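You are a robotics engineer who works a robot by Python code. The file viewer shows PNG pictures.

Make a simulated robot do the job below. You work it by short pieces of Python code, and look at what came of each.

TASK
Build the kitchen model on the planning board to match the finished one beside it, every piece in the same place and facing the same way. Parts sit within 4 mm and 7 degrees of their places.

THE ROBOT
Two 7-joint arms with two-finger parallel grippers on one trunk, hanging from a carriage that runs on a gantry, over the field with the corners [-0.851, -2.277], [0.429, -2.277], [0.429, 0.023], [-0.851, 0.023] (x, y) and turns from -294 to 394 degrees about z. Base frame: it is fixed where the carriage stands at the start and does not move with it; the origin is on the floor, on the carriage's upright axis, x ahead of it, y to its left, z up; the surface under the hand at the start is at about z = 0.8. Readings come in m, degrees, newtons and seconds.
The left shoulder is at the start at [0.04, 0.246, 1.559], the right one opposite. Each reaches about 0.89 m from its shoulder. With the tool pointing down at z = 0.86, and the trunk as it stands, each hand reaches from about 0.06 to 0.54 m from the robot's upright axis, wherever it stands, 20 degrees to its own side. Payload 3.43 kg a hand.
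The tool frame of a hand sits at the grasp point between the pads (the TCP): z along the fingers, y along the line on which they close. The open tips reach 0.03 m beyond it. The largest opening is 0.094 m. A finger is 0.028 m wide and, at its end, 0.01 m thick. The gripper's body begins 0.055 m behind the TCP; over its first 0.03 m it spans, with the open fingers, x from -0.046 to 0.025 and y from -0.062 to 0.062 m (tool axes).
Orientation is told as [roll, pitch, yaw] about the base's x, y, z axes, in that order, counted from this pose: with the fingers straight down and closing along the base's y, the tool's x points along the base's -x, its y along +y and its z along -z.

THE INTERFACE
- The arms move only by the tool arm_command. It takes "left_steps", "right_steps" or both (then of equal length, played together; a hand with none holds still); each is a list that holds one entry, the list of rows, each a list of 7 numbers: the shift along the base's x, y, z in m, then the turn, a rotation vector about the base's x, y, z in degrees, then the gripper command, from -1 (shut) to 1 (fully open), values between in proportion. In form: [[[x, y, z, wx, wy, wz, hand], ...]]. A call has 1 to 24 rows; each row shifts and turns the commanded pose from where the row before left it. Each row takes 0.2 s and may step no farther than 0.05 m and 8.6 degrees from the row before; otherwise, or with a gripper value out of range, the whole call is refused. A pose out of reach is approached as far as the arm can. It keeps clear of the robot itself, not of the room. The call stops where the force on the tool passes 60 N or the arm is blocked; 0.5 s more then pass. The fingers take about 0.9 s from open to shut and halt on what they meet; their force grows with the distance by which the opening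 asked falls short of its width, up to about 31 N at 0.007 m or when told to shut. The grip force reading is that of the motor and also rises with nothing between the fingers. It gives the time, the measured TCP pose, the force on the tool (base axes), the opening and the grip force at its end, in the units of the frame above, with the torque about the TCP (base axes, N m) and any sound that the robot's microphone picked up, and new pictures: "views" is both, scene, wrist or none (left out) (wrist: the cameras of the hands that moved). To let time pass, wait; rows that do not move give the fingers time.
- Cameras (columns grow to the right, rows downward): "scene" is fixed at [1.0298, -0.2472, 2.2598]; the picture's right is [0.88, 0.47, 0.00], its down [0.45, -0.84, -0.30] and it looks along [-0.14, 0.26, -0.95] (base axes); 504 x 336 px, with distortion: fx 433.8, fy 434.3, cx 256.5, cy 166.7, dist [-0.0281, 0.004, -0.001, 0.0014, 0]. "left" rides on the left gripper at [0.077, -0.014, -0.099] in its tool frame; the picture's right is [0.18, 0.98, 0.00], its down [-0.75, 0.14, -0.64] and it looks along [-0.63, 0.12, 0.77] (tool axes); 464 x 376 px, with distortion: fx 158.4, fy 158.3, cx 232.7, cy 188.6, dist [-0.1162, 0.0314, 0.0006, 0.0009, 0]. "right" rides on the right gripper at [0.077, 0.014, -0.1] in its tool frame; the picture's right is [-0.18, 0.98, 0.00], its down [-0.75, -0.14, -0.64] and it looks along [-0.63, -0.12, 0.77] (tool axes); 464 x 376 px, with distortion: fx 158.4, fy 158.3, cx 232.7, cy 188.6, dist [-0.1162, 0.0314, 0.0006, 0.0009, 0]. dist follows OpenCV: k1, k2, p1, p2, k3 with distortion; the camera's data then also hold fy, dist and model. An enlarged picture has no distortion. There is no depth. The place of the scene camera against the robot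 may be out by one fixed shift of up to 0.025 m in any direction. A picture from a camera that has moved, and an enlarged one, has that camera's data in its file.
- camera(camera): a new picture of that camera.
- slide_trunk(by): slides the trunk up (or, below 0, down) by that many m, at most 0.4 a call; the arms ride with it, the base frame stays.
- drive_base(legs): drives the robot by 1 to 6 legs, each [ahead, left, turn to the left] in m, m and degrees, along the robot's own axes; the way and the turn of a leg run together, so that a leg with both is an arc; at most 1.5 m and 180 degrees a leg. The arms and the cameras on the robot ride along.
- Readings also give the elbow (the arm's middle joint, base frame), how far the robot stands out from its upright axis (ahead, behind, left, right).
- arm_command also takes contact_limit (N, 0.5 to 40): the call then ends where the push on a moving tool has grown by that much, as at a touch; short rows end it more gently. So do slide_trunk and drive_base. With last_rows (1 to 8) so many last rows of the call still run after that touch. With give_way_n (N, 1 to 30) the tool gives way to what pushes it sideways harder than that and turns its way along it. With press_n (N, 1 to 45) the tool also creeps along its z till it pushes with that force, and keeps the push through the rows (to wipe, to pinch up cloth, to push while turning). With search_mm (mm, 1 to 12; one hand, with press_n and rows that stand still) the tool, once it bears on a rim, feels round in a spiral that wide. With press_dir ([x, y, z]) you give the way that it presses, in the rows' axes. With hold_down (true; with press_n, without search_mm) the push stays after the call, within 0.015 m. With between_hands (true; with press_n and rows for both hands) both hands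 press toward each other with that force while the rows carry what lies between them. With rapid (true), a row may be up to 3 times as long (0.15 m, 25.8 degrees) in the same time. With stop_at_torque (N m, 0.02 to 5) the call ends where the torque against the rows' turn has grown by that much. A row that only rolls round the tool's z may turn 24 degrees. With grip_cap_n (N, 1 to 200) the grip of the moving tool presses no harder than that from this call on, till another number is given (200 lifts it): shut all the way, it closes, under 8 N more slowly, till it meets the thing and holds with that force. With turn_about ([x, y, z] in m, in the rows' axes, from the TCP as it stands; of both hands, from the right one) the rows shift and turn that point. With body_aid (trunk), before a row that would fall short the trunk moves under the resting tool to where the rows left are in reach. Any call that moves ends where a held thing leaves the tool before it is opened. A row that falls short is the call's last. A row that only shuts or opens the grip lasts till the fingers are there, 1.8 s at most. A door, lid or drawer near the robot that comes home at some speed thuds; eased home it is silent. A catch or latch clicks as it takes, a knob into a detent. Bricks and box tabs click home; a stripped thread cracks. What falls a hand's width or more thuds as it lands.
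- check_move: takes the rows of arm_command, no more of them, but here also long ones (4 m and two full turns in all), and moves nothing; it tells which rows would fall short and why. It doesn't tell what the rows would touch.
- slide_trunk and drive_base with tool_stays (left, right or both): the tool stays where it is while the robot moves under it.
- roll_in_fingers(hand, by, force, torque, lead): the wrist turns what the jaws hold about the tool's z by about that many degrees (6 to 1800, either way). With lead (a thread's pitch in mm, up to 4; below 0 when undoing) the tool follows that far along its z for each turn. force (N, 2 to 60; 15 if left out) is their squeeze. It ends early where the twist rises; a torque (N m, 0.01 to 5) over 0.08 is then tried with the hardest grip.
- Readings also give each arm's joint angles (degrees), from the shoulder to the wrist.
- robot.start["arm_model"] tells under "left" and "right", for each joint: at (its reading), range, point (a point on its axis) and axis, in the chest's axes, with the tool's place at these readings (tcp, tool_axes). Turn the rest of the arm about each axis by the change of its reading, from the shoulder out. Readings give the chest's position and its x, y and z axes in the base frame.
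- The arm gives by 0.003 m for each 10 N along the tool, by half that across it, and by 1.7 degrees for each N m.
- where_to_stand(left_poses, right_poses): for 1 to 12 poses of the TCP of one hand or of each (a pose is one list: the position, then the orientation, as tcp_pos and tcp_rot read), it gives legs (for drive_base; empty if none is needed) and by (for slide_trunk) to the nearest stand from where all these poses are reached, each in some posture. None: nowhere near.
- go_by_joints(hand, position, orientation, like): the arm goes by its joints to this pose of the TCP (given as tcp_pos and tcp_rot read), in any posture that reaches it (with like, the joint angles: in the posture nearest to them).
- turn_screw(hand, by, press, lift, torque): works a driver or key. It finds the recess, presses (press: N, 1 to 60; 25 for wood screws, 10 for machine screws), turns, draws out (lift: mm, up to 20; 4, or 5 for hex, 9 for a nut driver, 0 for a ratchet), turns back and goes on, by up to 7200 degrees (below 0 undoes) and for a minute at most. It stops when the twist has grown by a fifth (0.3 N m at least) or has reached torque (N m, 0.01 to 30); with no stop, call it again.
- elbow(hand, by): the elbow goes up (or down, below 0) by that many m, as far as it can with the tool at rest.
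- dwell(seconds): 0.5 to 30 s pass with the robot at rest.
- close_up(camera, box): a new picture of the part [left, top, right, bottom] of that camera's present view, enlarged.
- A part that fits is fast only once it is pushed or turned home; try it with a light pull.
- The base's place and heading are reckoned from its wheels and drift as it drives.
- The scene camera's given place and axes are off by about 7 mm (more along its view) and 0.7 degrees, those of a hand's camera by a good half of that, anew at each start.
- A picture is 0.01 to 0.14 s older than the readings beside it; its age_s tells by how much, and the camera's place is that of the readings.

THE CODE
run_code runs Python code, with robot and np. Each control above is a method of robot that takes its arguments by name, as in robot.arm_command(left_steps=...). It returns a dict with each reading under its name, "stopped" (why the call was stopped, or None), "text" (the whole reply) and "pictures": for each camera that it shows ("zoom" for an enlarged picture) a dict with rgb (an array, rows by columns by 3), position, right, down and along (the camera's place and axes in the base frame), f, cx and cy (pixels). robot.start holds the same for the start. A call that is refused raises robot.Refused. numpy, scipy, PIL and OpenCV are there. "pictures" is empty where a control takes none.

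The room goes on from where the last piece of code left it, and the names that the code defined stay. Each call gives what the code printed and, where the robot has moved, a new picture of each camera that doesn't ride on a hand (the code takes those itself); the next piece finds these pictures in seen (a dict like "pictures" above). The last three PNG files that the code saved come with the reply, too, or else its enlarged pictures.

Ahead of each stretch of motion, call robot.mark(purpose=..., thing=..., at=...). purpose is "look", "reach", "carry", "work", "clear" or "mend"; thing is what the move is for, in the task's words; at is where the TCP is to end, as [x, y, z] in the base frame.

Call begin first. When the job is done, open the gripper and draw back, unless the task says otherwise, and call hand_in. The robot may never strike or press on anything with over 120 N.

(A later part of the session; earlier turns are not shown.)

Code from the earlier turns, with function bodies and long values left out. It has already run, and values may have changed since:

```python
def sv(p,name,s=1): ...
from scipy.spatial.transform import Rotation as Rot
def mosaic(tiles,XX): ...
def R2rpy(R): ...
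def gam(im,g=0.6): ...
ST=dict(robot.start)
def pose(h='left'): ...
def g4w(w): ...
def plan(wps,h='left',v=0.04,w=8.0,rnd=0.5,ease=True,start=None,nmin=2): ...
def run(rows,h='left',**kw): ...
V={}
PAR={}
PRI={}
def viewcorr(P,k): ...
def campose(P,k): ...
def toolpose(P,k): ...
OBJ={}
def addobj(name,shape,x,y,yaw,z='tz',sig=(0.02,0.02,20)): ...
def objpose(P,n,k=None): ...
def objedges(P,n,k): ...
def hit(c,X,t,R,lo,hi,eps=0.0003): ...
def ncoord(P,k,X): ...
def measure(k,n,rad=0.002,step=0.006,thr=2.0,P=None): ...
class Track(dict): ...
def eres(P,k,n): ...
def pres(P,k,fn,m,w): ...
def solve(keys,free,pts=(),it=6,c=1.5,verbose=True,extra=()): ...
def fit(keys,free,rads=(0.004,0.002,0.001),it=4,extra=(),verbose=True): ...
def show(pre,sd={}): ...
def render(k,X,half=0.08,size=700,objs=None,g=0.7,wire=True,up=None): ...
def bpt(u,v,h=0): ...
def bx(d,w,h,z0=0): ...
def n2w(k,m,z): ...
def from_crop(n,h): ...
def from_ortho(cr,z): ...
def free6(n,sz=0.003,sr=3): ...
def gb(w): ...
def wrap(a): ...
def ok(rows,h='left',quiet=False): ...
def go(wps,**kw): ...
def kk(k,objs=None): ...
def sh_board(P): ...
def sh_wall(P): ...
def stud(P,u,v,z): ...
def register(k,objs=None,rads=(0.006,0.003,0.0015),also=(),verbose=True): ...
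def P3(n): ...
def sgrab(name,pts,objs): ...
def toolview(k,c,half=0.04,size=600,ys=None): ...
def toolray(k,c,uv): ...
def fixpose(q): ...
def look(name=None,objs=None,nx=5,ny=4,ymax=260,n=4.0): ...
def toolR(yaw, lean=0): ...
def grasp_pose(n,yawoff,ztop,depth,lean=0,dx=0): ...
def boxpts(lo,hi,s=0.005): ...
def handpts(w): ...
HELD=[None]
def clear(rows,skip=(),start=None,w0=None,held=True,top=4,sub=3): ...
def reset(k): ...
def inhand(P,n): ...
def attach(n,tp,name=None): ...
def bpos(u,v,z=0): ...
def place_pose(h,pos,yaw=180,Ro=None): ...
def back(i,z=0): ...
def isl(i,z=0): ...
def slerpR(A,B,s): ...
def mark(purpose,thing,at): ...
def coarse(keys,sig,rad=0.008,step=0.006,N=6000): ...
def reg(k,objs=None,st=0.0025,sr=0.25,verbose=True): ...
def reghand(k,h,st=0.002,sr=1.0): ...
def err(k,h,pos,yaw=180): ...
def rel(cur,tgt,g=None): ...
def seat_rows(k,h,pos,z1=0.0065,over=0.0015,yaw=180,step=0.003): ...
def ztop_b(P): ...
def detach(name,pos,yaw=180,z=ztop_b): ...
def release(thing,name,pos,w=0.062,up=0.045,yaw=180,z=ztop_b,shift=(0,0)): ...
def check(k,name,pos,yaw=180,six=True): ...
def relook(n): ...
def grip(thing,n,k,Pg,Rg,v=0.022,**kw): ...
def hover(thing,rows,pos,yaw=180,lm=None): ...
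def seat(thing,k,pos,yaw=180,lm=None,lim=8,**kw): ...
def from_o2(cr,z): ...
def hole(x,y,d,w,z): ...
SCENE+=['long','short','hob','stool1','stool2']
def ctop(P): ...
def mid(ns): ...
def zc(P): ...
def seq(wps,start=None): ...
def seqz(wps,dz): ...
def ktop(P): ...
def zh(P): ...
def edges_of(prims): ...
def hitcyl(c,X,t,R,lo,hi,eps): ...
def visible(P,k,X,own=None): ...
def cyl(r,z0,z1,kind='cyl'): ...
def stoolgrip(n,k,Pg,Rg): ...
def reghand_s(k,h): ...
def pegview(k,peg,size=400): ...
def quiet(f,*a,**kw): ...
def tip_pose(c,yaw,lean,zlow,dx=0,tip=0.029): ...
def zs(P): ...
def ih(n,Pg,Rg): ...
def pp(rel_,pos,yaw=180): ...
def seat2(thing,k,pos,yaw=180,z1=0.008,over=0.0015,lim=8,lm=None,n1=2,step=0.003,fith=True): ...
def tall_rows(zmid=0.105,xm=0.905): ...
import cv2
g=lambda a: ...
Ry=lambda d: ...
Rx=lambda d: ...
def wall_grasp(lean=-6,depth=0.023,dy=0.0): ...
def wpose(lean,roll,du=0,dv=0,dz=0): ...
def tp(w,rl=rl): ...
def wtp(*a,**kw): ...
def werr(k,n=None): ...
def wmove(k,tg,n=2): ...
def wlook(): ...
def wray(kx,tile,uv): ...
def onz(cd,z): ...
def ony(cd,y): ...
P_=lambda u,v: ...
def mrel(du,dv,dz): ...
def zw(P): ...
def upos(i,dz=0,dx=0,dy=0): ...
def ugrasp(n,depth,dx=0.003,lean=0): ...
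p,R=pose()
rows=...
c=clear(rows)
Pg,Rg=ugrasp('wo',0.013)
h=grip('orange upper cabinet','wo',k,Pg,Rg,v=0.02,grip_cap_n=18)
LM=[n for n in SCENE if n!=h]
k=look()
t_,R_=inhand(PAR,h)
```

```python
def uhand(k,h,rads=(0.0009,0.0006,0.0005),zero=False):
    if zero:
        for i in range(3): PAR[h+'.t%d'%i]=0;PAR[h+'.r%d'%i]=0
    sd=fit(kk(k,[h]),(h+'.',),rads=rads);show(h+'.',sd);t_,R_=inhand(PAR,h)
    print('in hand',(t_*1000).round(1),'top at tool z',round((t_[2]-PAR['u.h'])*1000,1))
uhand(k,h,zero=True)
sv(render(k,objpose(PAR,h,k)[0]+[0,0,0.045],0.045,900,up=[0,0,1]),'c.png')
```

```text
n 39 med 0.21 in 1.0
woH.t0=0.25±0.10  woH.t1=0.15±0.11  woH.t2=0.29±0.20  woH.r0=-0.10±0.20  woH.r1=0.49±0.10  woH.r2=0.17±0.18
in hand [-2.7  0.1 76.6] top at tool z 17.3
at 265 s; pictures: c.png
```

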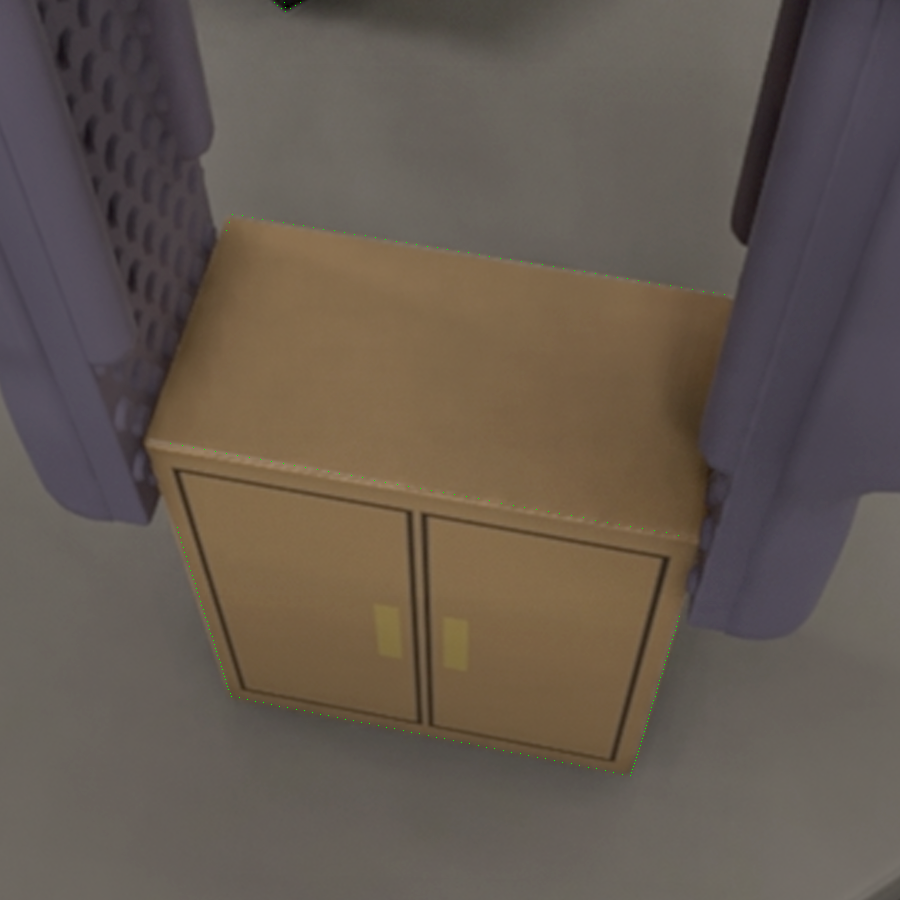

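```python
pu=upos(2,dx=-0.0003);Pp,Rp=place_pose(h,pu);p,R=pose()
rows=plan([(p+[0,0,0.04],R),([0.755,-0.08,0.995],slerpR(R,Rp,0.6)),([0.74,0.09,1.026],Rp),([0.765,0.19,1.026],Rp),(Pp+[-0.007,0,0.014],Rp)],v=0.04)
c=clear(rows[1:],start=(p+np.array(rows[0][:3]),R),top=6);assert c>0.005 and ok(rows)
mark('carry','orange upper cabinet',Pp);r=run(rows);assert not r['stopped']
k=look();reg(k,LM);uhand(k,h);err(k,h,pu)
sv(V[k]['full']['rgb'],'b.png');sv(render(k,pu+[0,0,0.03],0.06,900,up=[0,0,1]),'c.png')
```

```text
clear: Pwall/held 7.2@15, Pwall/f- 9.7@15, Pwall/f+ 9.8@15, Pfridge/f- 17.1@13, Pfridge/held 19.2@12, table/held 23.0@1 of 15
16 rows: every row is in reach
t 269.6 stopped None | pos [0.8141, 0.1971, 1.0246] rot [-0.2, -0.4, 0.1] F [0.3, -1.1, -0.2] T [0.02, 0.01, 0.0] w 0.0489 gf 16.5 q [-12.7, -3.7, 40.3, 111.6, 32.6, -100.8, -52.0] chest [0.4244, -0.1929, 1.5197]
   > left joints allow a turn about the tool's z of: [180.0, -20.0]
   > stops so far: 4
n 680 med 0.62 in 0.91
v97.t0=-0.30±0.04  v97.t1=0.57±0.04  v97.t2=-1.01±0.04  v97.r0=-0.05±0.01  v97.r1=-0.02±0.01  v97.r2=0.01±0.01
n 42 med 0.38 in 0.98
woH.t0=0.54±0.10  woH.t1=0.00±0.11  woH.t2=-1.12±0.19  woH.r0=0.22±0.16  woH.r1=-0.32±0.09  woH.r2=0.25±0.16
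in hand [-2.5  0.  75.2] top at tool z 15.9
offset mm [-7.87 -0.63 16.86] rot [-0.35 -0.75 -0.13]
at 270 s; pictures: scene, b.png, c.png
```

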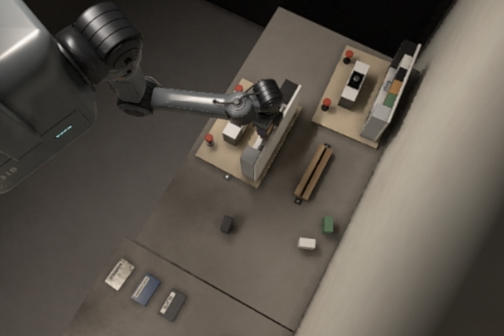

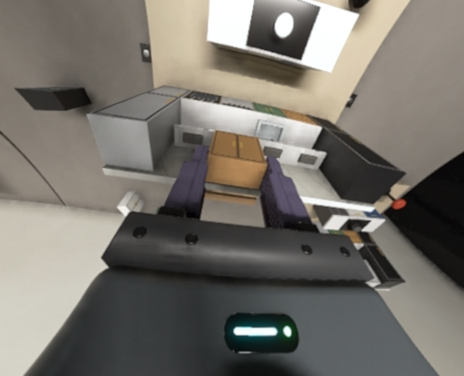

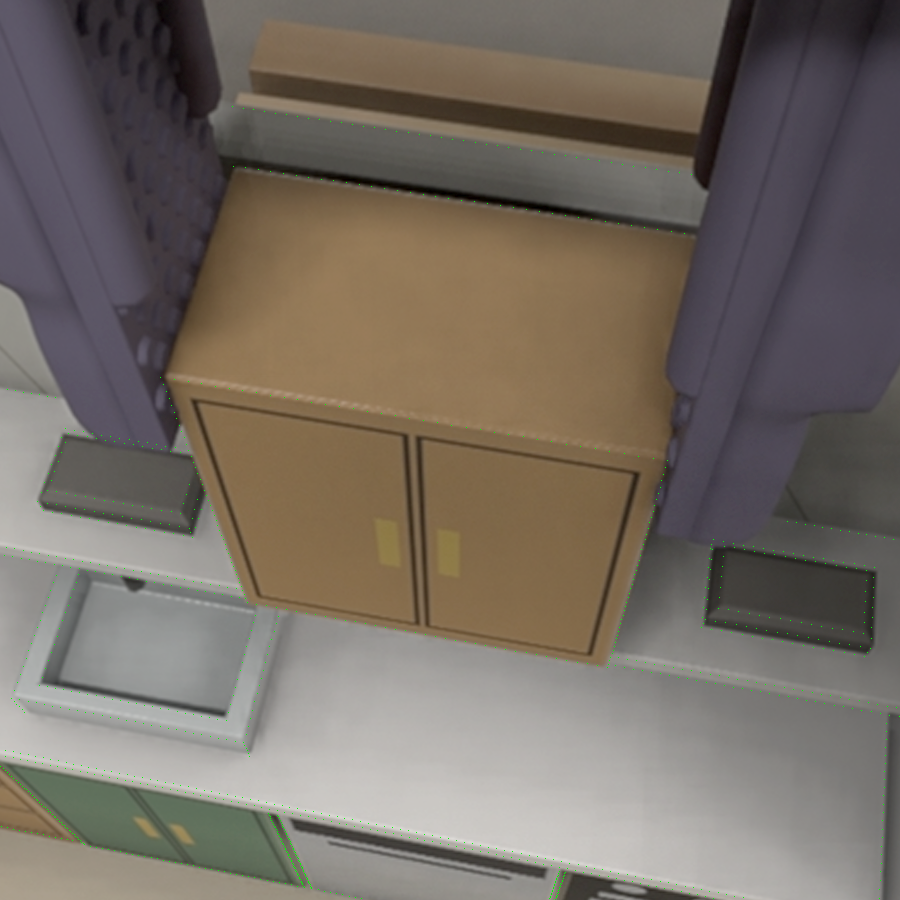

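```python
PAR[h+'.t2']=-0.0004;PRI[h+'.t2']=(-0.0003,0.0002);uhand(k,h);err(k,h,pu)
pu=upos(2,dx=-0.0007);cur=toolpose(PAR,k);a=np.array(rel(cur,place_pose(h,pu+[0,0,0.008])));a[:6]/=2
rows=[list(map(float,a))]*2+[[0,0,-0.0028,0,0,0,-1]]*3;assert ok(rows)
mark('carry','orange upper cabinet',place_pose(h,pu)[0]);r=run(rows,contact_limit=3)
k=look();reg(k,LM);uhand(k,h);err(k,h,upos(2))
sv(render(k,pu+[0,0,0.03],0.06,900,up=[0,0,1]),'c.png')
```

```text
n 40 med 0.42 in 1.0
woH.t0=0.31±0.08  woH.t1=0.16±0.11  woH.t2=-0.51±0.14  woH.r0=-0.13±0.19  woH.r1=-0.19±0.09  woH.r2=0.06±0.18
in hand [-2.7  0.2 75.8] top at tool z 16.5
offset mm [-7.63 -0.48 16.25] rot [-0.   -0.61  0.06]
5 rows: every row is in reach
t 271.1 stopped stopped in row 5 (left hand): the force on the tool changed by as much as was asked; the commanded pose now lies on the row's line, as far along as the tool got | pos [0.821, 0.1989, 1.0123] rot [-0.2, -0.5, 0.2] F [-0.5, 0.0, -0.6] T [-0.03, -0.01, 0.0] w 0.0489 gf 16.1 q [-11.2, -3.8, 40.9, 109.0, 32.4, -99.0, -52.6] chest [0.4244, -0.1929, 1.5197]
   > left joints allow a turn about the tool's z of: [180.0, -250.0]
   > stops so far: 4
   > stopped in row 5 (left hand): the force on the tool changed by as much as was asked; the commanded pose now lies on the row's line, as far along as the tool got
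n 666 med 0.73 in 0.88
v98.t0=0.15±0.03  v98.t1=-0.20±0.04  v98.t2=-0.44±0.03  v98.r0=-0.07±0.01  v98.r1=-0.05±0.01  v98.r2=-0.03±0.01
n 40 med 0.24 in 1.0
woH.t0=0.24±0.08  woH.t1=0.18±0.10  woH.t2=-0.36±0.14  woH.r0=-0.18±0.18  woH.r1=-0.21±0.08  woH.r2=0.01±0.17
in hand [-2.8  0.2 76. ] top at tool z 16.6
offset mm [-1.25  0.27  4.88] rot [-0.   -0.75  0.15]
at 271 s; pictures: scene, c.png
```

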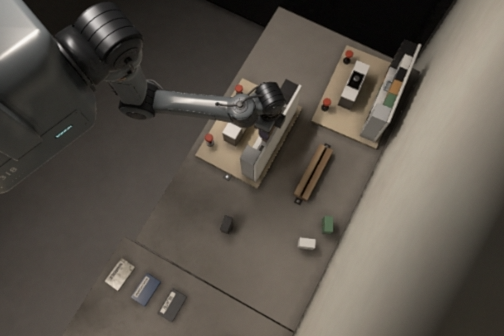

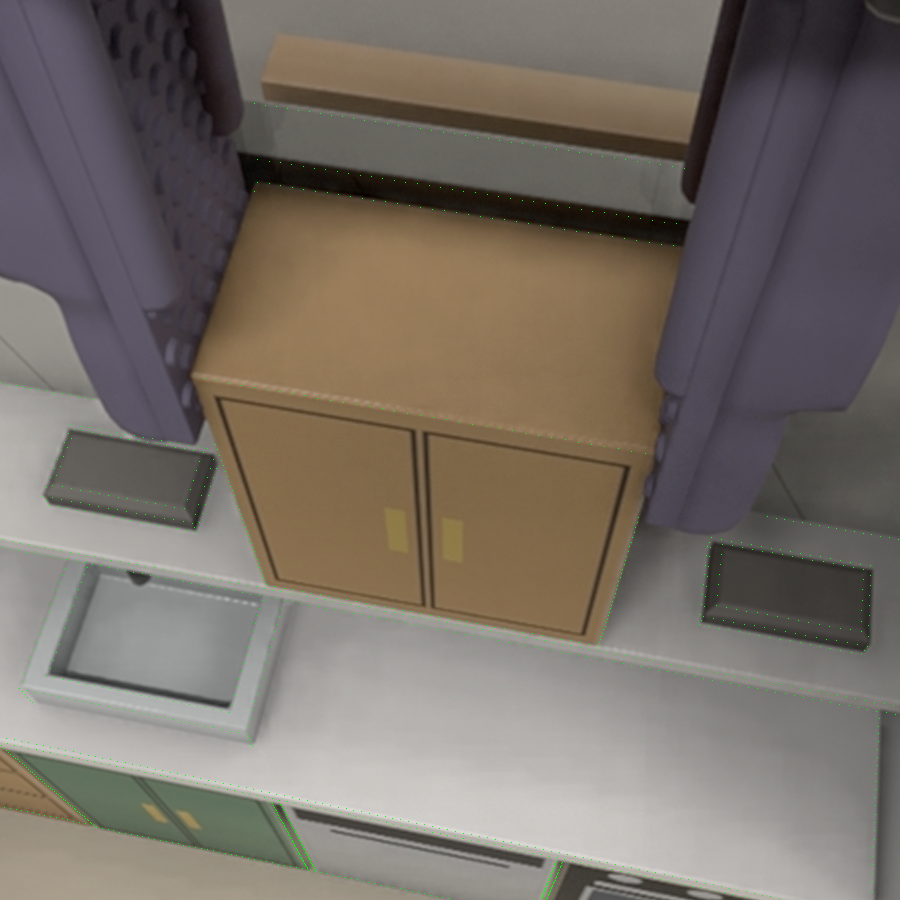

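```python
def regw(k,rads=(0.0012,0.0007,0.0005)):
    L=[n for n in SCENE if n not in (HELD[0],'Pwall') and not n.startswith('Pw_')];reg(k,L)
    old={n:PRI[n] for n in PRI if n.startswith('Pwall.')}
    PRI['Pwall.x']=(0.843,0.0003);PRI['Pwall.y']=(0.2233,0.0004);PRI['Pwall.a']=(PAR['B.a']+np.pi,np.radians(0.1));PRI['Pwall.z']=(0.0001,0.0002);PRI['Pwall.rq']=(0,np.radians(0.02));PRI['Pwall.rp']=(0,np.radians(1))
    sd=fit(kk(k,['Pwall']),('Pwall.',),rads=rads);show('Pwall.',sd)
regw('v97');print(upos(2));regw(k);print(upos(2));err(k,h,upos(2))
sv(render(k,pu+[0,0,0.02],0.05,1000,up=[0,0,1]),'c.png')
```

```text
n 553 med 0.62 in 0.91
v97.t0=-0.20±0.04  v97.t1=0.47±0.05  v97.t2=-0.85±0.04  v97.r0=-0.03±0.01  v97.r1=-0.00±0.01  v97.r2=0.01±0.01
n 130 med 0.41 in 0.98
Pwall.x=842.76±0.16  Pwall.y=223.13±0.06  Pwall.a=180.16±0.02  Pwall.z=0.57±0.09  Pwall.rp=-0.09±0.07  Pwall.rq=0.00±0.02
[0.8256 0.1976 0.9332]
n 520 med 0.62 in 0.92
v98.t0=0.28±0.03  v98.t1=-0.21±0.04  v98.t2=-0.27±0.04  v98.r0=-0.07±0.01  v98.r1=-0.03±0.01  v98.r2=-0.03±0.01
n 141 med 0.4 in 0.98
Pwall.x=842.64±0.16  Pwall.y=223.24±0.06  Pwall.a=180.16±0.02  Pwall.z=0.60±0.08  Pwall.rp=-0.15±0.07  Pwall.rq=0.00±0.02
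[0.8256 0.1977 0.9332]
offset mm [-1.38  0.31  4.46] rot [ 0.   -0.72  0.15]
at 271 s; pictures: c.png
```

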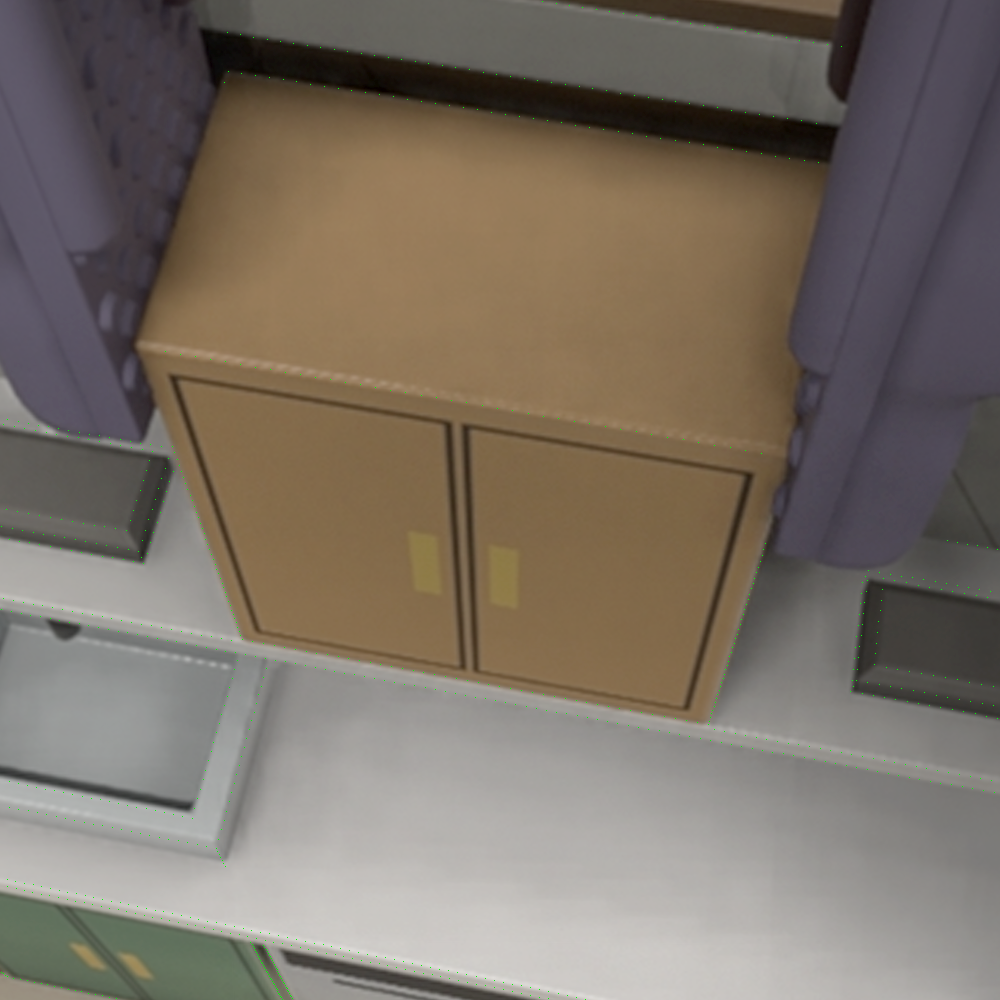

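```python
pu=upos(2,dx=-0.0002);cur=toolpose(PAR,k)
rows=[rel(cur,place_pose(h,pu+[0,0,0.0048]))]+[[0,0,-0.002,0,0,0,-1]]*3;print(np.round(rows[0],4));assert ok(rows)
r=run(rows,contact_limit=3)
k=look();regw(k);uhand(k,h);err(k,h,upos(2))
sv(render(k,pu+[0,0,0.02],0.05,1000,up=[0,0,1]),'c.png')
```

```text
[ 0.0021 -0.0003  0.0004 -0.0012  0.7229 -0.1485 -1.    ]
4 rows: every row is in reach
t 272.3 stopped stopped in row 3 (left hand): the force on the tool changed by as much as was asked; the commanded pose now lies on the row's line, as far along as the tool got | pos [0.8232, 0.1963, 1.014] rot [0.0, 0.7, -0.4] F [0.0, 0.0, -0.6] T [0.0, 0.01, 0.01] w 0.0489 gf 16.7 q [-11.6, -2.3, 39.4, 108.3, 32.1, -99.9, -51.2] chest [0.4244, -0.1929, 1.5197]
   > left joints allow a turn about the tool's z of: [180.0, -20.0]
   > stops so far: 4
   > stopped in row 3 (left hand): the force on the tool changed by as much as was asked; the commanded pose now lies on the row's line, as far along as the tool got
n 511 med 0.57 in 0.92
v99.t0=-0.47±0.03  v99.t1=0.52±0.04  v99.t2=-0.99±0.04  v99.r0=0.02±0.01  v99.r1=0.00±0.01  v99.r2=-0.06±0.01
n 142 med 0.44 in 0.97
Pwall.x=842.75±0.15  Pwall.y=223.49±0.06  Pwall.a=180.12±0.02  Pwall.z=0.60±0.08  Pwall.rp=-0.25±0.06  Pwall.rq=0.00±0.02
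n 40 med 0.17 in 0.98
woH.t0=0.21±0.08  woH.t1=0.21±0.11  woH.t2=0.00±0.14  woH.r0=-0.20±0.19  woH.r1=-0.12±0.08  woH.r2=-0.12±0.17
in hand [-2.8  0.2 76.3] top at tool z 17.0
offset mm [-0.97  0.35  4.06] rot [ 0.36  0.52 -0.2 ]
at 272 s; pictures: scene, c.png
```

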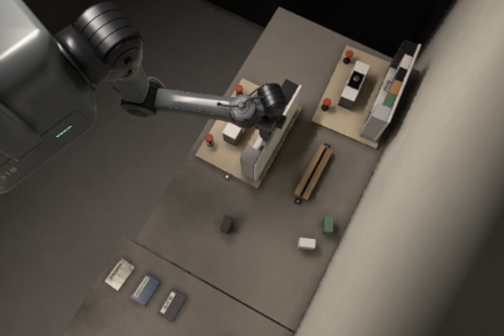

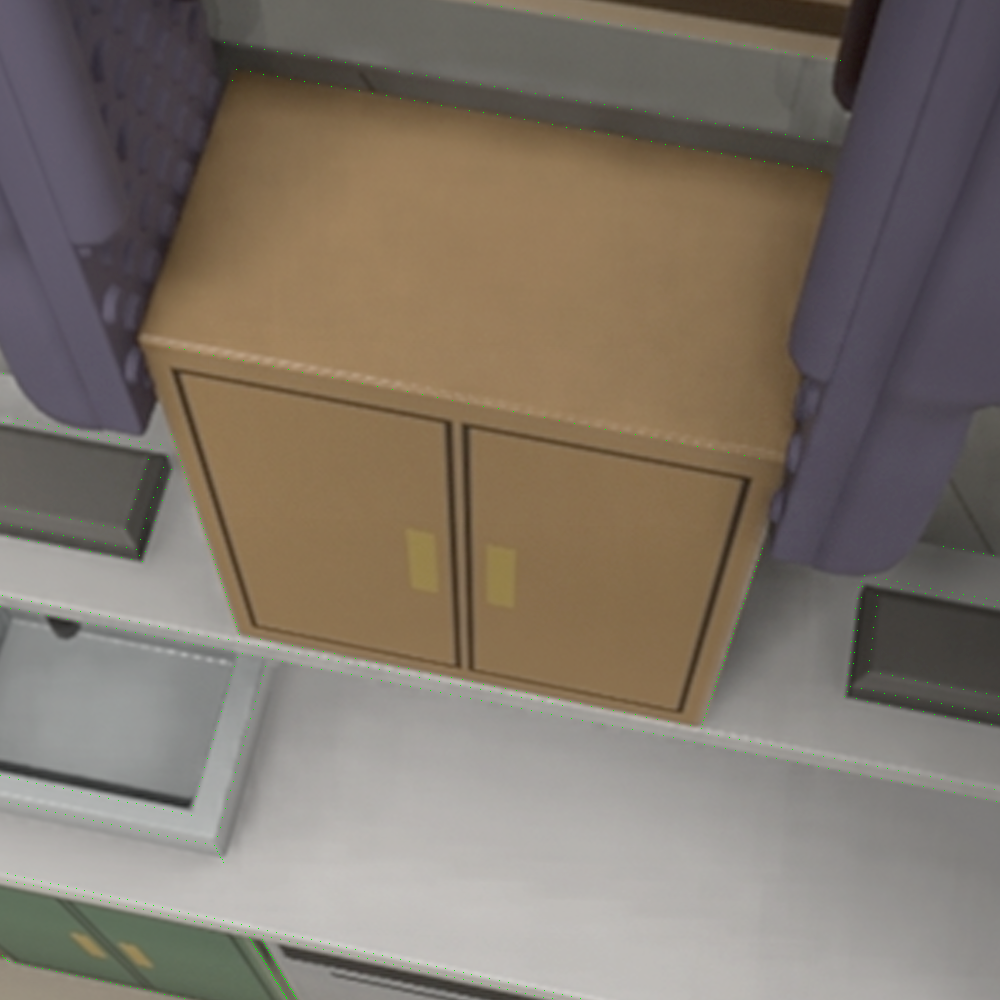

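```python
rows=[[0.0011,-0.0003,0.0003,0,0,0,-1],[0.0001,0,-0.0012,0,0,0,-1],[0,0,-0.002,0,0,0,-1],[0,0,-0.002,0,0,0,-1]];assert ok(rows)
r=run(rows,contact_limit=5)
k=look();regw(k);uhand(k,h);err(k,h,upos(2))
sv(render(k,pu+[0,0,0.02],0.05,1000,up=[0,0,1]),'c.png')
```

```text
4 rows: every row is in reach
t 273.9 stopped stopped in row 4 (left hand): the force on the tool changed by as much as was asked; the commanded pose now lies on the row's line, as far along as the tool got | pos [0.8236, 0.1975, 1.0103] rot [0.0, 0.7, -0.4] F [0.6, 0.0, 0.4] T [-0.01, 0.04, 0.03] w 0.0489 gf 16.6 q [-11.2, -2.4, 39.6, 107.7, 32.0, -99.4, -51.3] chest [0.4244, -0.1929, 1.5196]
   > left joints allow a turn about the tool's z of: [180.0, -30.0]
   > stops so far: 4
   > stopped in row 4 (left hand): the force on the tool changed by as much as was asked; the commanded pose now lies on the row's line, as far along as the tool got
n 512 med 0.56 in 0.92
v100.t0=0.36±0.03  v100.t1=0.11±0.04  v100.t2=0.23±0.04  v100.r0=-0.06±0.01  v100.r1=0.03±0.01  v100.r2=0.11±0.01
n 99 med 0.4 in 0.93
Pwall.x=842.75±0.25  Pwall.y=223.49±0.05  Pwall.a=180.10±0.03  Pwall.z=0.78±0.08  Pwall.rp=-0.21±0.11  Pwall.rq=0.00±0.02
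n 32 med 0.11 in 1.0
woH.t0=0.21±0.08  woH.t1=0.20±0.11  woH.t2=-0.18±0.17  woH.r0=-0.20±0.19  woH.r1=-0.18±0.08  woH.r2=-0.00±0.18
in hand [-2.8  0.2 76.1] top at tool z 16.8
offset mm [0.83 0.06 1.09] rot [ 0.34  0.44 -0.34]
at 274 s; pictures: scene, c.png
```

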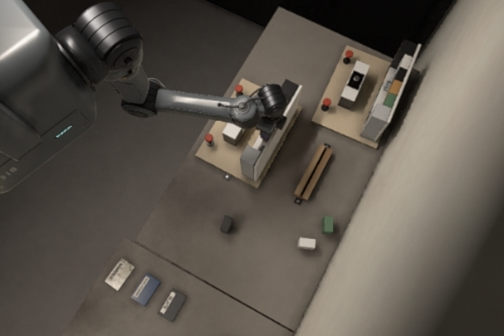

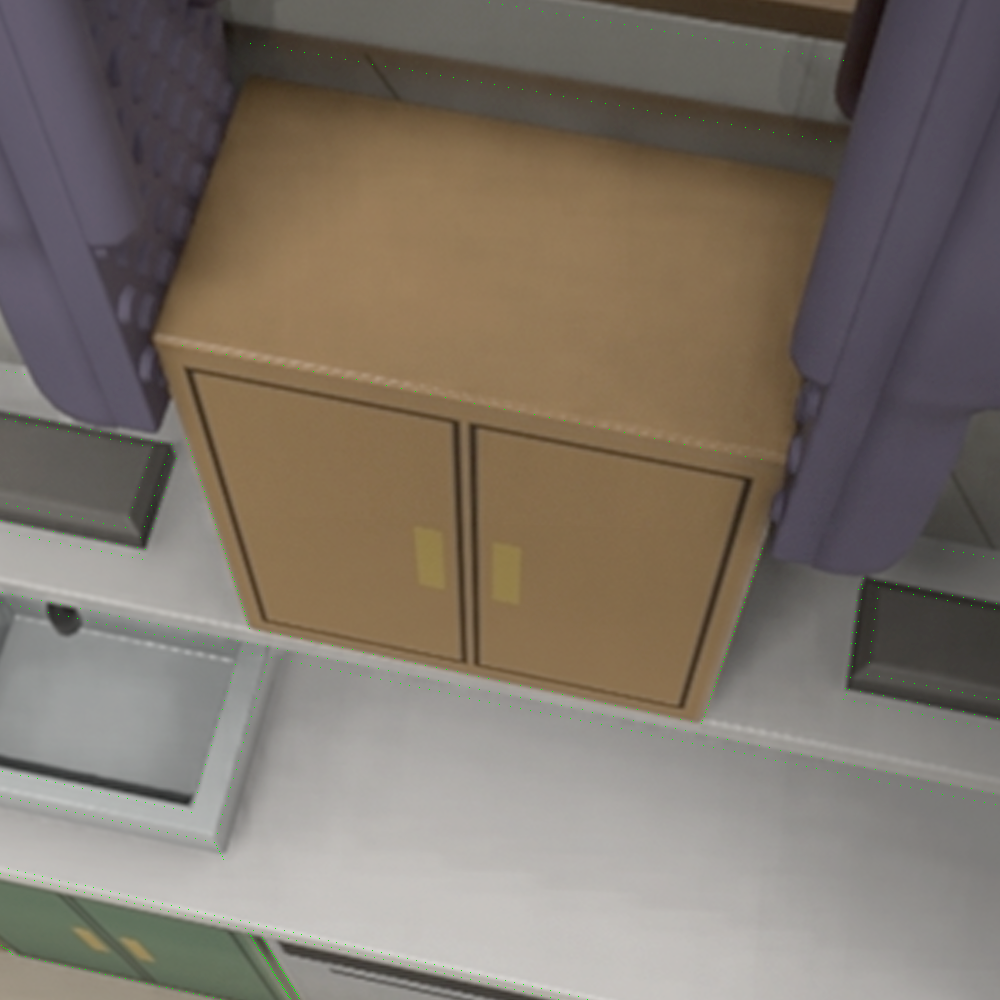

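```python
def zu(P): return ztop_b(P)-P['slot.d']+P['Pwall.z']+P['w.sz']
r=release('orange upper cabinet','Pw_o',upos(2),w=0.062,up=0.028,z=zu,shift=(-0.012,0))
k=look();regw(k,rads=(0.002,0.001,0.0006))
def ucheck(k,n,i):
    if n+'.z' not in PAR: free6(n,0.002,1.5)
    sd=fit(kk(k,[n]),(n+'.',),rads=(0.0011,0.0007,0.0005));print(n,end=' ');err(k,n,upos(i))
ucheck(k,'Pw_o',2)
sv(render(k,pu+[0,0,0.025],0.05,1000,up=[0,0,1]),'c.png')
```

```text
clear: Pwall/f+ 2.5@1, Pwall/f- 3.2@1, Pw_o/f+ 5.7@1, Pw_o/f- 6.6@1 of 3
t 275.6 stopped None | pos [0.8109, 0.197, 1.0392] rot [0.0, 0.7, -0.4] F [0.4, -0.3, 0.7] T [-0.01, -0.01, 0.01] w 0.0622 gf 0.1 q [-14.3, -1.9, 39.0, 113.7, 31.8, -103.8, -49.7] chest [0.4245, -0.1929, 1.5197]
   > left joints allow a turn about the tool's z of: [150.0, -10.0]
   > stops so far: 4
n 584 med 0.61 in 0.93
v101.t0=1.04±0.04  v101.t1=-0.13±0.05  v101.t2=-0.57±0.04  v101.r0=-0.01±0.02  v101.r1=-0.06±0.01  v101.r2=-0.04±0.01
n 144 med 0.36 in 0.99
Pwall.x=842.78±0.15  Pwall.y=223.52±0.06  Pwall.a=180.11±0.02  Pwall.z=0.66±0.10  Pwall.rp=0.17±0.07  Pwall.rq=0.00±0.02
n 46 med 0.69 in 0.93
Pw_o offset mm [0.36 0.24 1.88] rot [ 0.71 -1.09  0.5 ]
at 276 s; pictures: scene, c.png
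```

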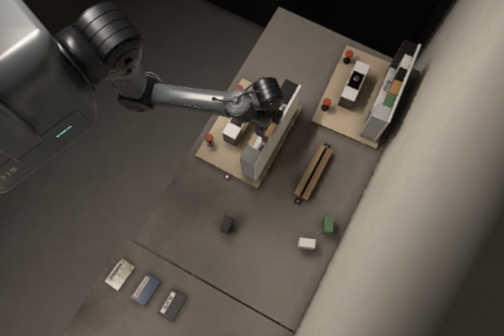

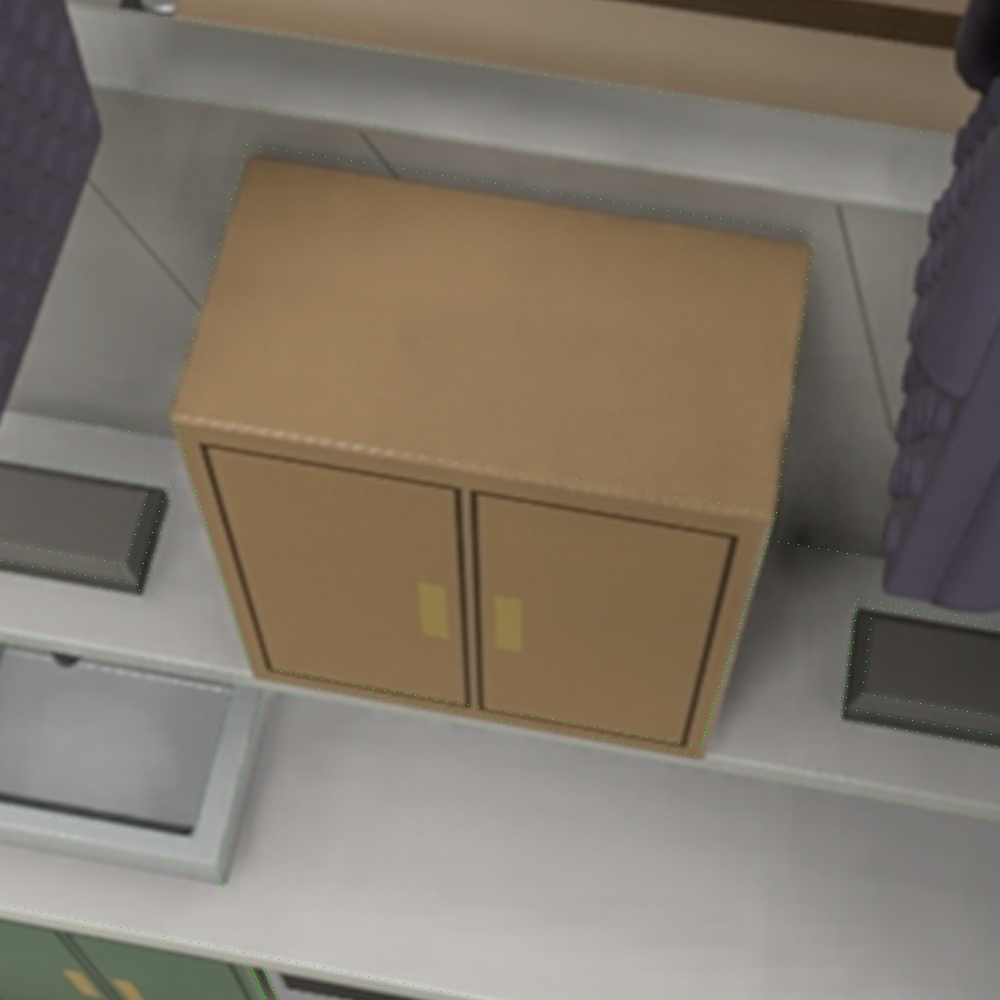

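```python
import io,contextlib
def ucheck(k,n,i,zs=(0,0.002,0.004),xs=(-0.0015,0),rps=(0,)):
    if n+'.z' not in PAR: free6(n,0.002,1.5)
    u=upos(i);res=[];names=[n+s for s in ('.x','.y','.a','.z','.rp','.rq')]
    PRI[n+'.x']=(u[0],0.003);PRI[n+'.y']=(u[1],0.003);PRI[n+'.z']=(0,0.004)
    for z0 in zs:
        for x0 in xs:
          for rp in rps:
            for a,b in zip(names,(u[0]+x0,u[1],PAR['Pwall.a'],z0,np.radians(rp),0)): PAR[a]=b
            f=io.StringIO()
            with contextlib.redirect_stdout(f): fit(kk(k,[n]),(n+'.',),rads=(0.0009,0.0006,0.0005))
            w=f.getvalue().split();res.append((float(w[3])+2*(1-float(w[5]))-0.004*int(w[1]),f.getvalue().strip(),[PAR[a] for a in names]))
    res.sort(key=lambda a:a[0])
    for sc,tx,vals in res[:3][::-1]:
        for a,b in zip(names,vals): PAR[a]=b
        print(n,tx,end=' ');err(k,n,u)
ucheck(k,'Pw_o',2)
sv(render(k,pu+[0,0,0.025],0.05,1000,up=[0,0,1]),'c.png')
```

```text
Pw_o n 42 med 0.45 in 0.93 offset mm [0.12 0.19 0.94] rot [ 0.57 -0.62 -0.04]
Pw_o n 51 med 0.47 in 0.96 offset mm [-1.57 -0.9   0.7 ] rot [-0.46  0.37 -0.35]
Pw_o n 51 med 0.31 in 1.0 offset mm [-0.69 -0.56  0.69] rot [-0.1  -0.47 -0.08]
at 276 s; pictures: c.png
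```

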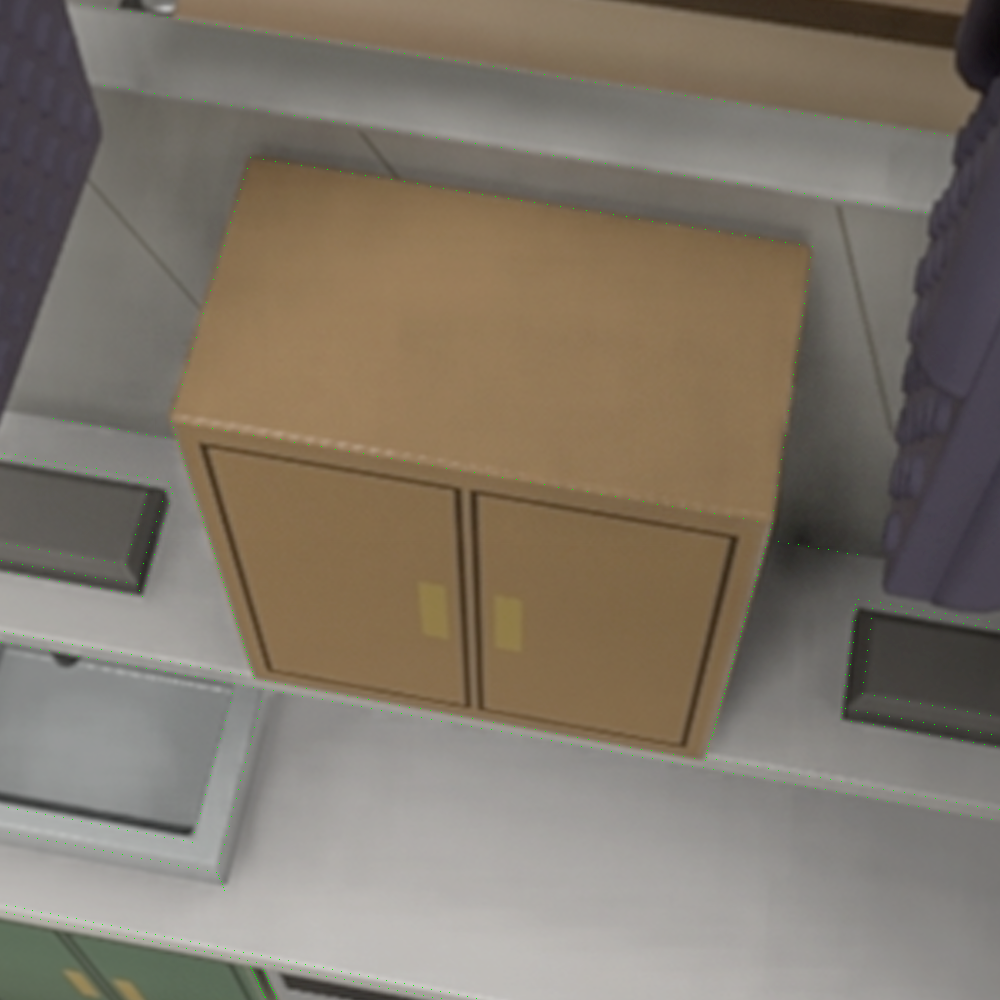

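```python
print(ST['trunk travel left (down, up)'])
Pg,Rg=ugrasp('wd',0.007);p,R=pose()
rows=plan([([0.755,0.17,1.036],R,g4w(0.066)),([0.745,0.07,1.005],slerpR(R,Rg,0.3),g4w(0.068)),([0.80,-0.06,0.945],slerpR(R,Rg,0.9)),(Pg+[0,0,0.03],Rg)],v=0.04);c=clear(rows);assert c>0.006 and ok(rows)
mark('reach','dark upper cabinet',Pg);r=run(rows)
k=relook('wd')
sv(V[k]['full']['rgb'],'b.png');sv(render(k,[*P3('wd')[0],0.845],0.05,800,up=[0,0,1]),'c.png')
```

```text
[-0.673, 0.108]
clear: Pfridge/f+ 12.7@7, Pfridge/f- 14.1@3, Pw_o/f+ 15.2@1, Pw_o/f- 18.2@1 of 12
12 rows: every row is in reach
t 278.4 stopped None | pos [0.8318, -0.109, 0.9124] rot [-0.1, -0.2, 9.9] F [0.6, 1.0, -1.2] T [-0.04, 0.03, -0.03] w 0.068 gf 0.0 q [-9.8, -4.8, -7.0, 91.9, 38.0, -80.5, -1.6] chest [0.4244, -0.1928, 1.5197]
   > left joints allow a turn about the tool's z of: [360.0, -30.0]
   > stops so far: 4
n 196 med 0.52 in 0.99
v102.t0=-0.59±0.08  v102.t1=0.06±0.06  v102.t2=0.34±0.15  v102.r0=-0.04±0.04  v102.r1=0.12±0.04  v102.r2=-0.07±0.02
n 52 med 0.54 in 1.0
wd moved [0.03 0.  ] -0.02
at 278 s; pictures: scene, b.png, c.png
```

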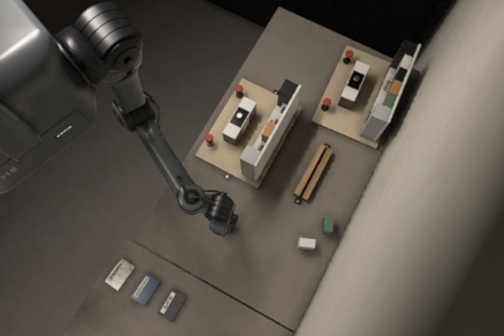

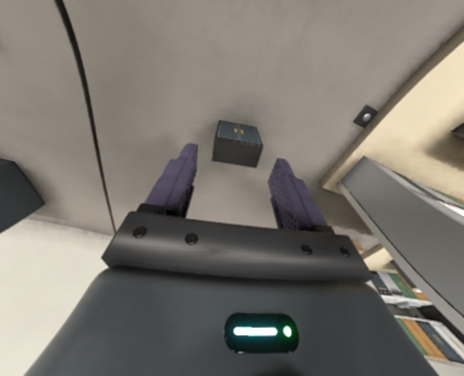

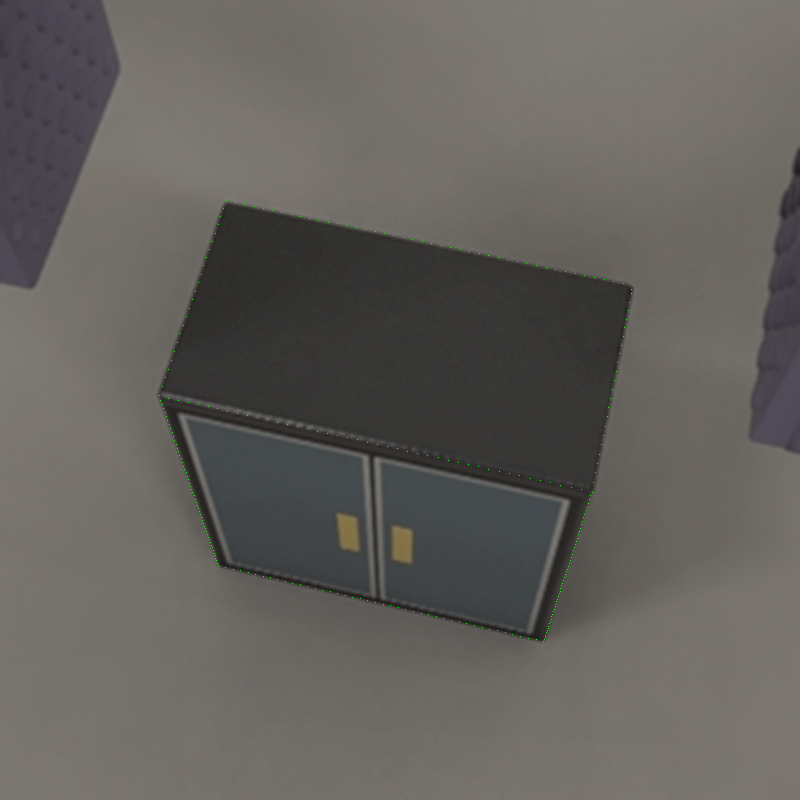

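```python
def padview(k,sy,res=0.0001):
    w=V[k]['w'];xs=np.arange(-0.02,0.02,res);zs=np.arange(-0.005,0.037,res);XX,ZZ=np.meshgrid(xs,zs)
    T=np.stack([XX,np.full_like(XX,sy*w/2),ZZ],-1);p_,R_=toolpose(PAR,k);X=T@R_.T+p_
    c,Rc=campose(PAR,k);Xn=V[k]['p0']+((X-c)@Rc.T)@V[k]['R0']
    im=np.ascontiguousarray(gam(np.array(mosaic(V[k]['tiles'],Xn)).astype(np.uint8),0.6))
    im=cv2.resize(im,None,fx=2,fy=2)
    for z in (0.02,0.025,0.03): y=int((z+0.005)/res*2);im[y,::6]=(0,255,0);cv2.putText(im,'%d'%(z*1000),(2,y-2),0,0.5,(0,255,0),1)
    for x in (-0.014,0,0.014): im[::6,int((x+0.02)/res*2)]=(0,255,0)
    return im
sv(np.hstack([padview(k,-1),padview(k,1)]),'b.png')
```

```text
at 278 s; pictures: b.png
```

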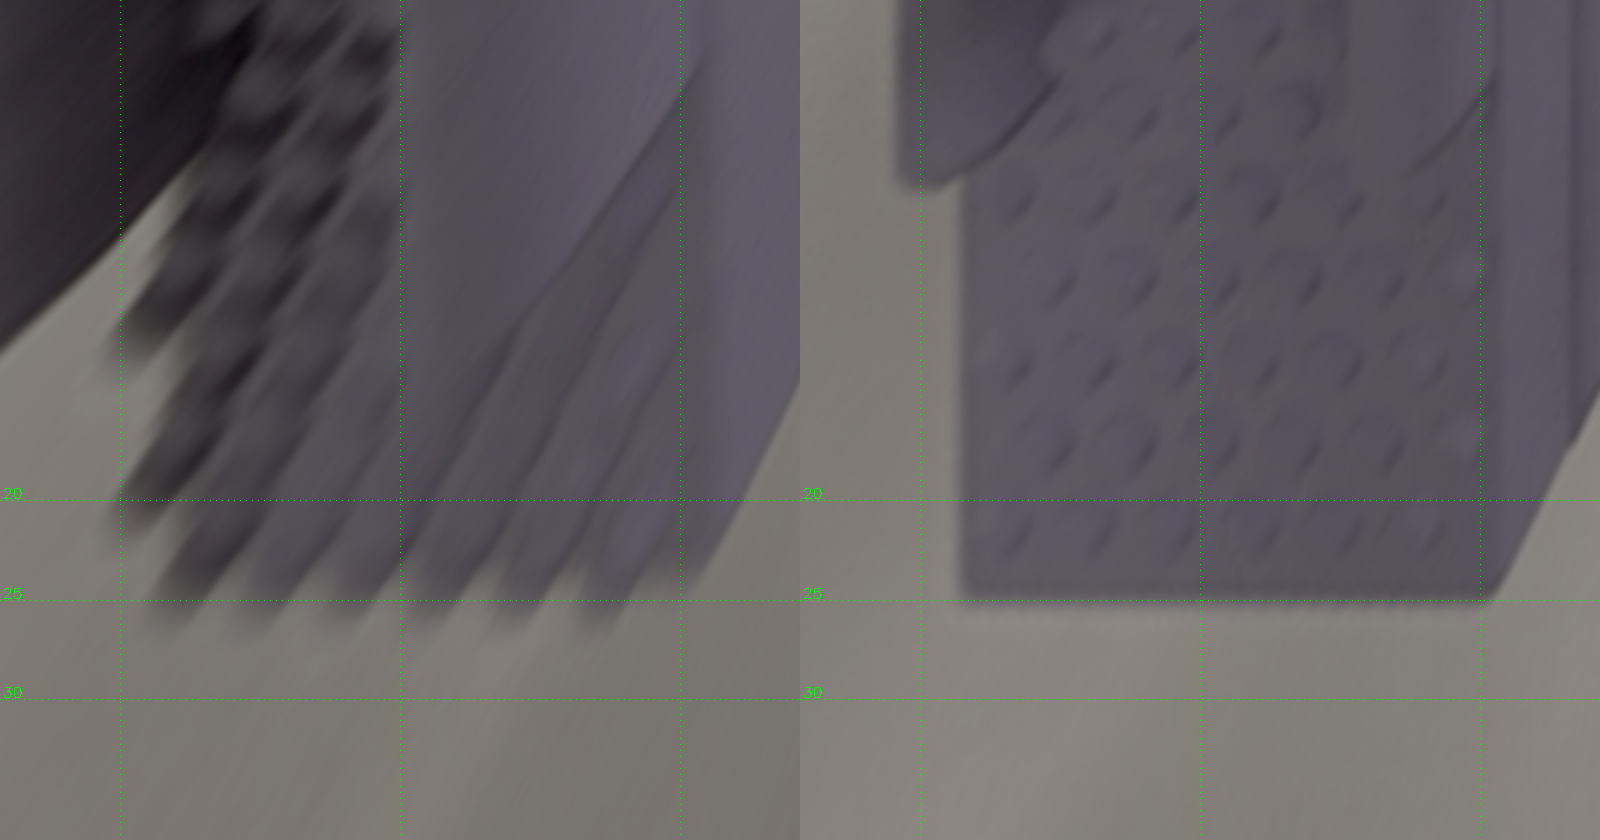

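```python
def udescend(thing,n,k,depth=0.0085,dx=0.003):
    Pg,Rg=ugrasp(n,depth,dx);cur=toolpose(PAR,k);rows=plan([(Pg,Rg)],start=cur,v=0.02);assert clear(rows,start=cur)>0.003 and ok(rows,quiet=True)
    mark('reach',thing,Pg);r=run(rows);k=look();reg(k,[o for o in SCENE]);tp_=toolpose(PAR,k);t_,R_=ih(n,*tp_)
    print('cabinet in tool frame',(t_*1000).round(1),'top at',round((t_[2]-PAR['u.h'])*1000,1),'tool',R2rpy(tp_[1]).round(2),'want',R2rpy(Rg).round(2));return k,tp_
k,tpg=udescend('dark upper cabinet','wd',k)
sv(render(k,[*P3('wd')[0],0.85],0.05,800,up=[0,0,1]),'c.png')
```

```text
clear: wd/f+ 8.7@3, wd/f- 9.2@4 of 4
t 279.6 stopped None | pos [0.8311, -0.105, 0.8815] rot [-0.2, -0.2, 9.9] F [-0.7, -0.5, 0.7] T [-0.02, -0.02, -0.01] w 0.068 gf 0.1 q [-8.9, -9.1, -1.0, 86.0, 35.2, -74.1, -4.6] chest [0.4244, -0.1929, 1.5196]
   > left joints allow a turn about the tool's z of: [350.0, -10.0]
   > stops so far: 4
n 151 med 0.48 in 0.97
v103.t0=-0.33±0.08  v103.t1=-1.25±0.04  v103.t2=1.62±0.12  v103.r0=-0.04±0.04  v103.r1=0.11±0.05  v103.r2=-0.04±0.02
cabinet in tool frame [-3.  -1.5 80.7] top at 21.4 tool [-0.12 -0.08  9.87] want [0.   0.   9.61]
at 280 s; pictures: scene, c.png
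```

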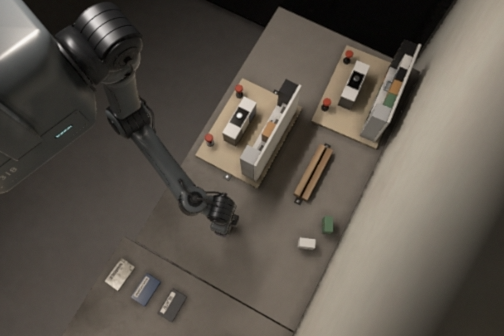

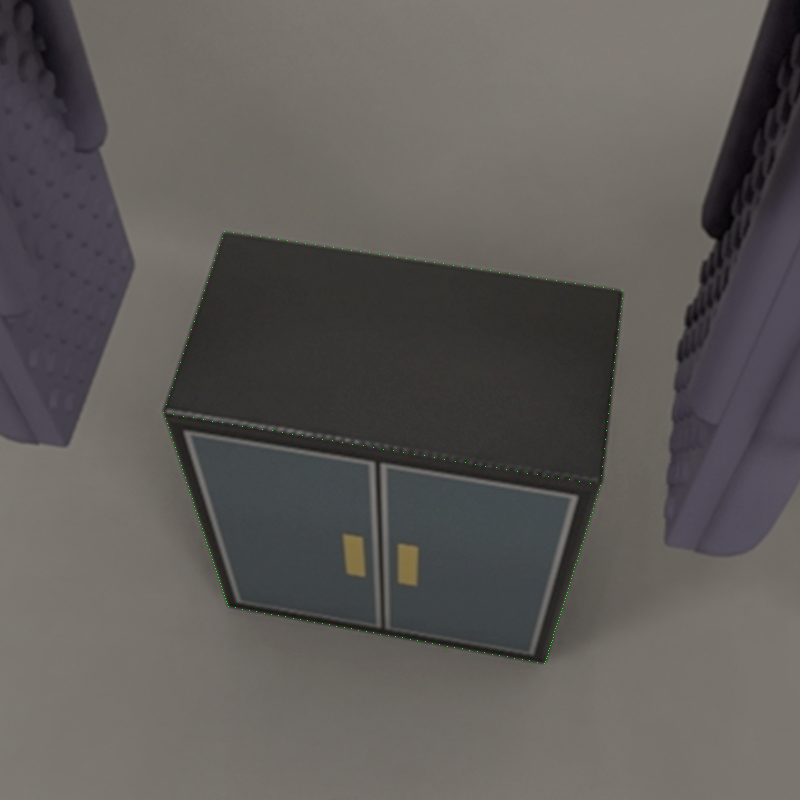

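```python
def uclose(n,tp_):
    t_,R_=ih(n,*tp_);dy=t_[1] if abs(t_[1])>0.0006 else 0;d=tp_[1][:,1]*dy
    rows=([[*map(float,d),0,0,0,g4w(0.06)]] if dy else [])+[[0,0,0,0,0,0,-1]];r=run(rows,grip_cap_n=18)
    assert r['left_grip_width']>0.04
    h=attach(n,(tp_[0]+tp_[1][:,1]*t_[1],tp_[1]));PRI[h+'.t2']=(0,0.0006)
    k=look();reg(k,[o for o in SCENE if o!=h]);uhand(k,h);print('foot z above table',round((objpose(PAR,h,k)[0][2]-PAR['tz'])*1000,2));return h,k
h,k=uclose('wd',tpg)
sv(render(k,objpose(PAR,h,k)[0]+[0,0,0.045],0.045,900,up=[0,0,1]),'c.png')
```

```text
t 280.8 stopped None | pos [0.8309, -0.1071, 0.8813] rot [-0.2, -0.2, 9.8] F [-0.8, 0.7, -0.5] T [0.02, -0.06, 0.01] w 0.0493 gf 15.4 q [-8.7, -9.1, -1.2, 85.8, 35.3, -74.1, -4.5] chest [0.4244, -0.1929, 1.5196]
   > left joints allow a turn about the tool's z of: [350.0, -10.0]
   > stops so far: 4
n 95 med 0.46 in 0.99
v104.t0=2.14±0.18  v104.t1=-0.08±0.30  v104.t2=-0.32±0.46  v104.r0=-0.04±0.12  v104.r1=0.10±0.05  v104.r2=-0.01±0.04
n 40 med 0.09 in 1.0
wdH.t0=0.44±0.09  wdH.t1=0.25±0.11  wdH.t2=-0.37±0.19  wdH.r0=0.25±0.19  wdH.r1=0.23±0.09  wdH.r2=-0.10±0.18
in hand [-2.5  0.3 80.3] top at tool z 21.0
foot z above table -0.93
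at 281 s; pictures: scene, c.png
```

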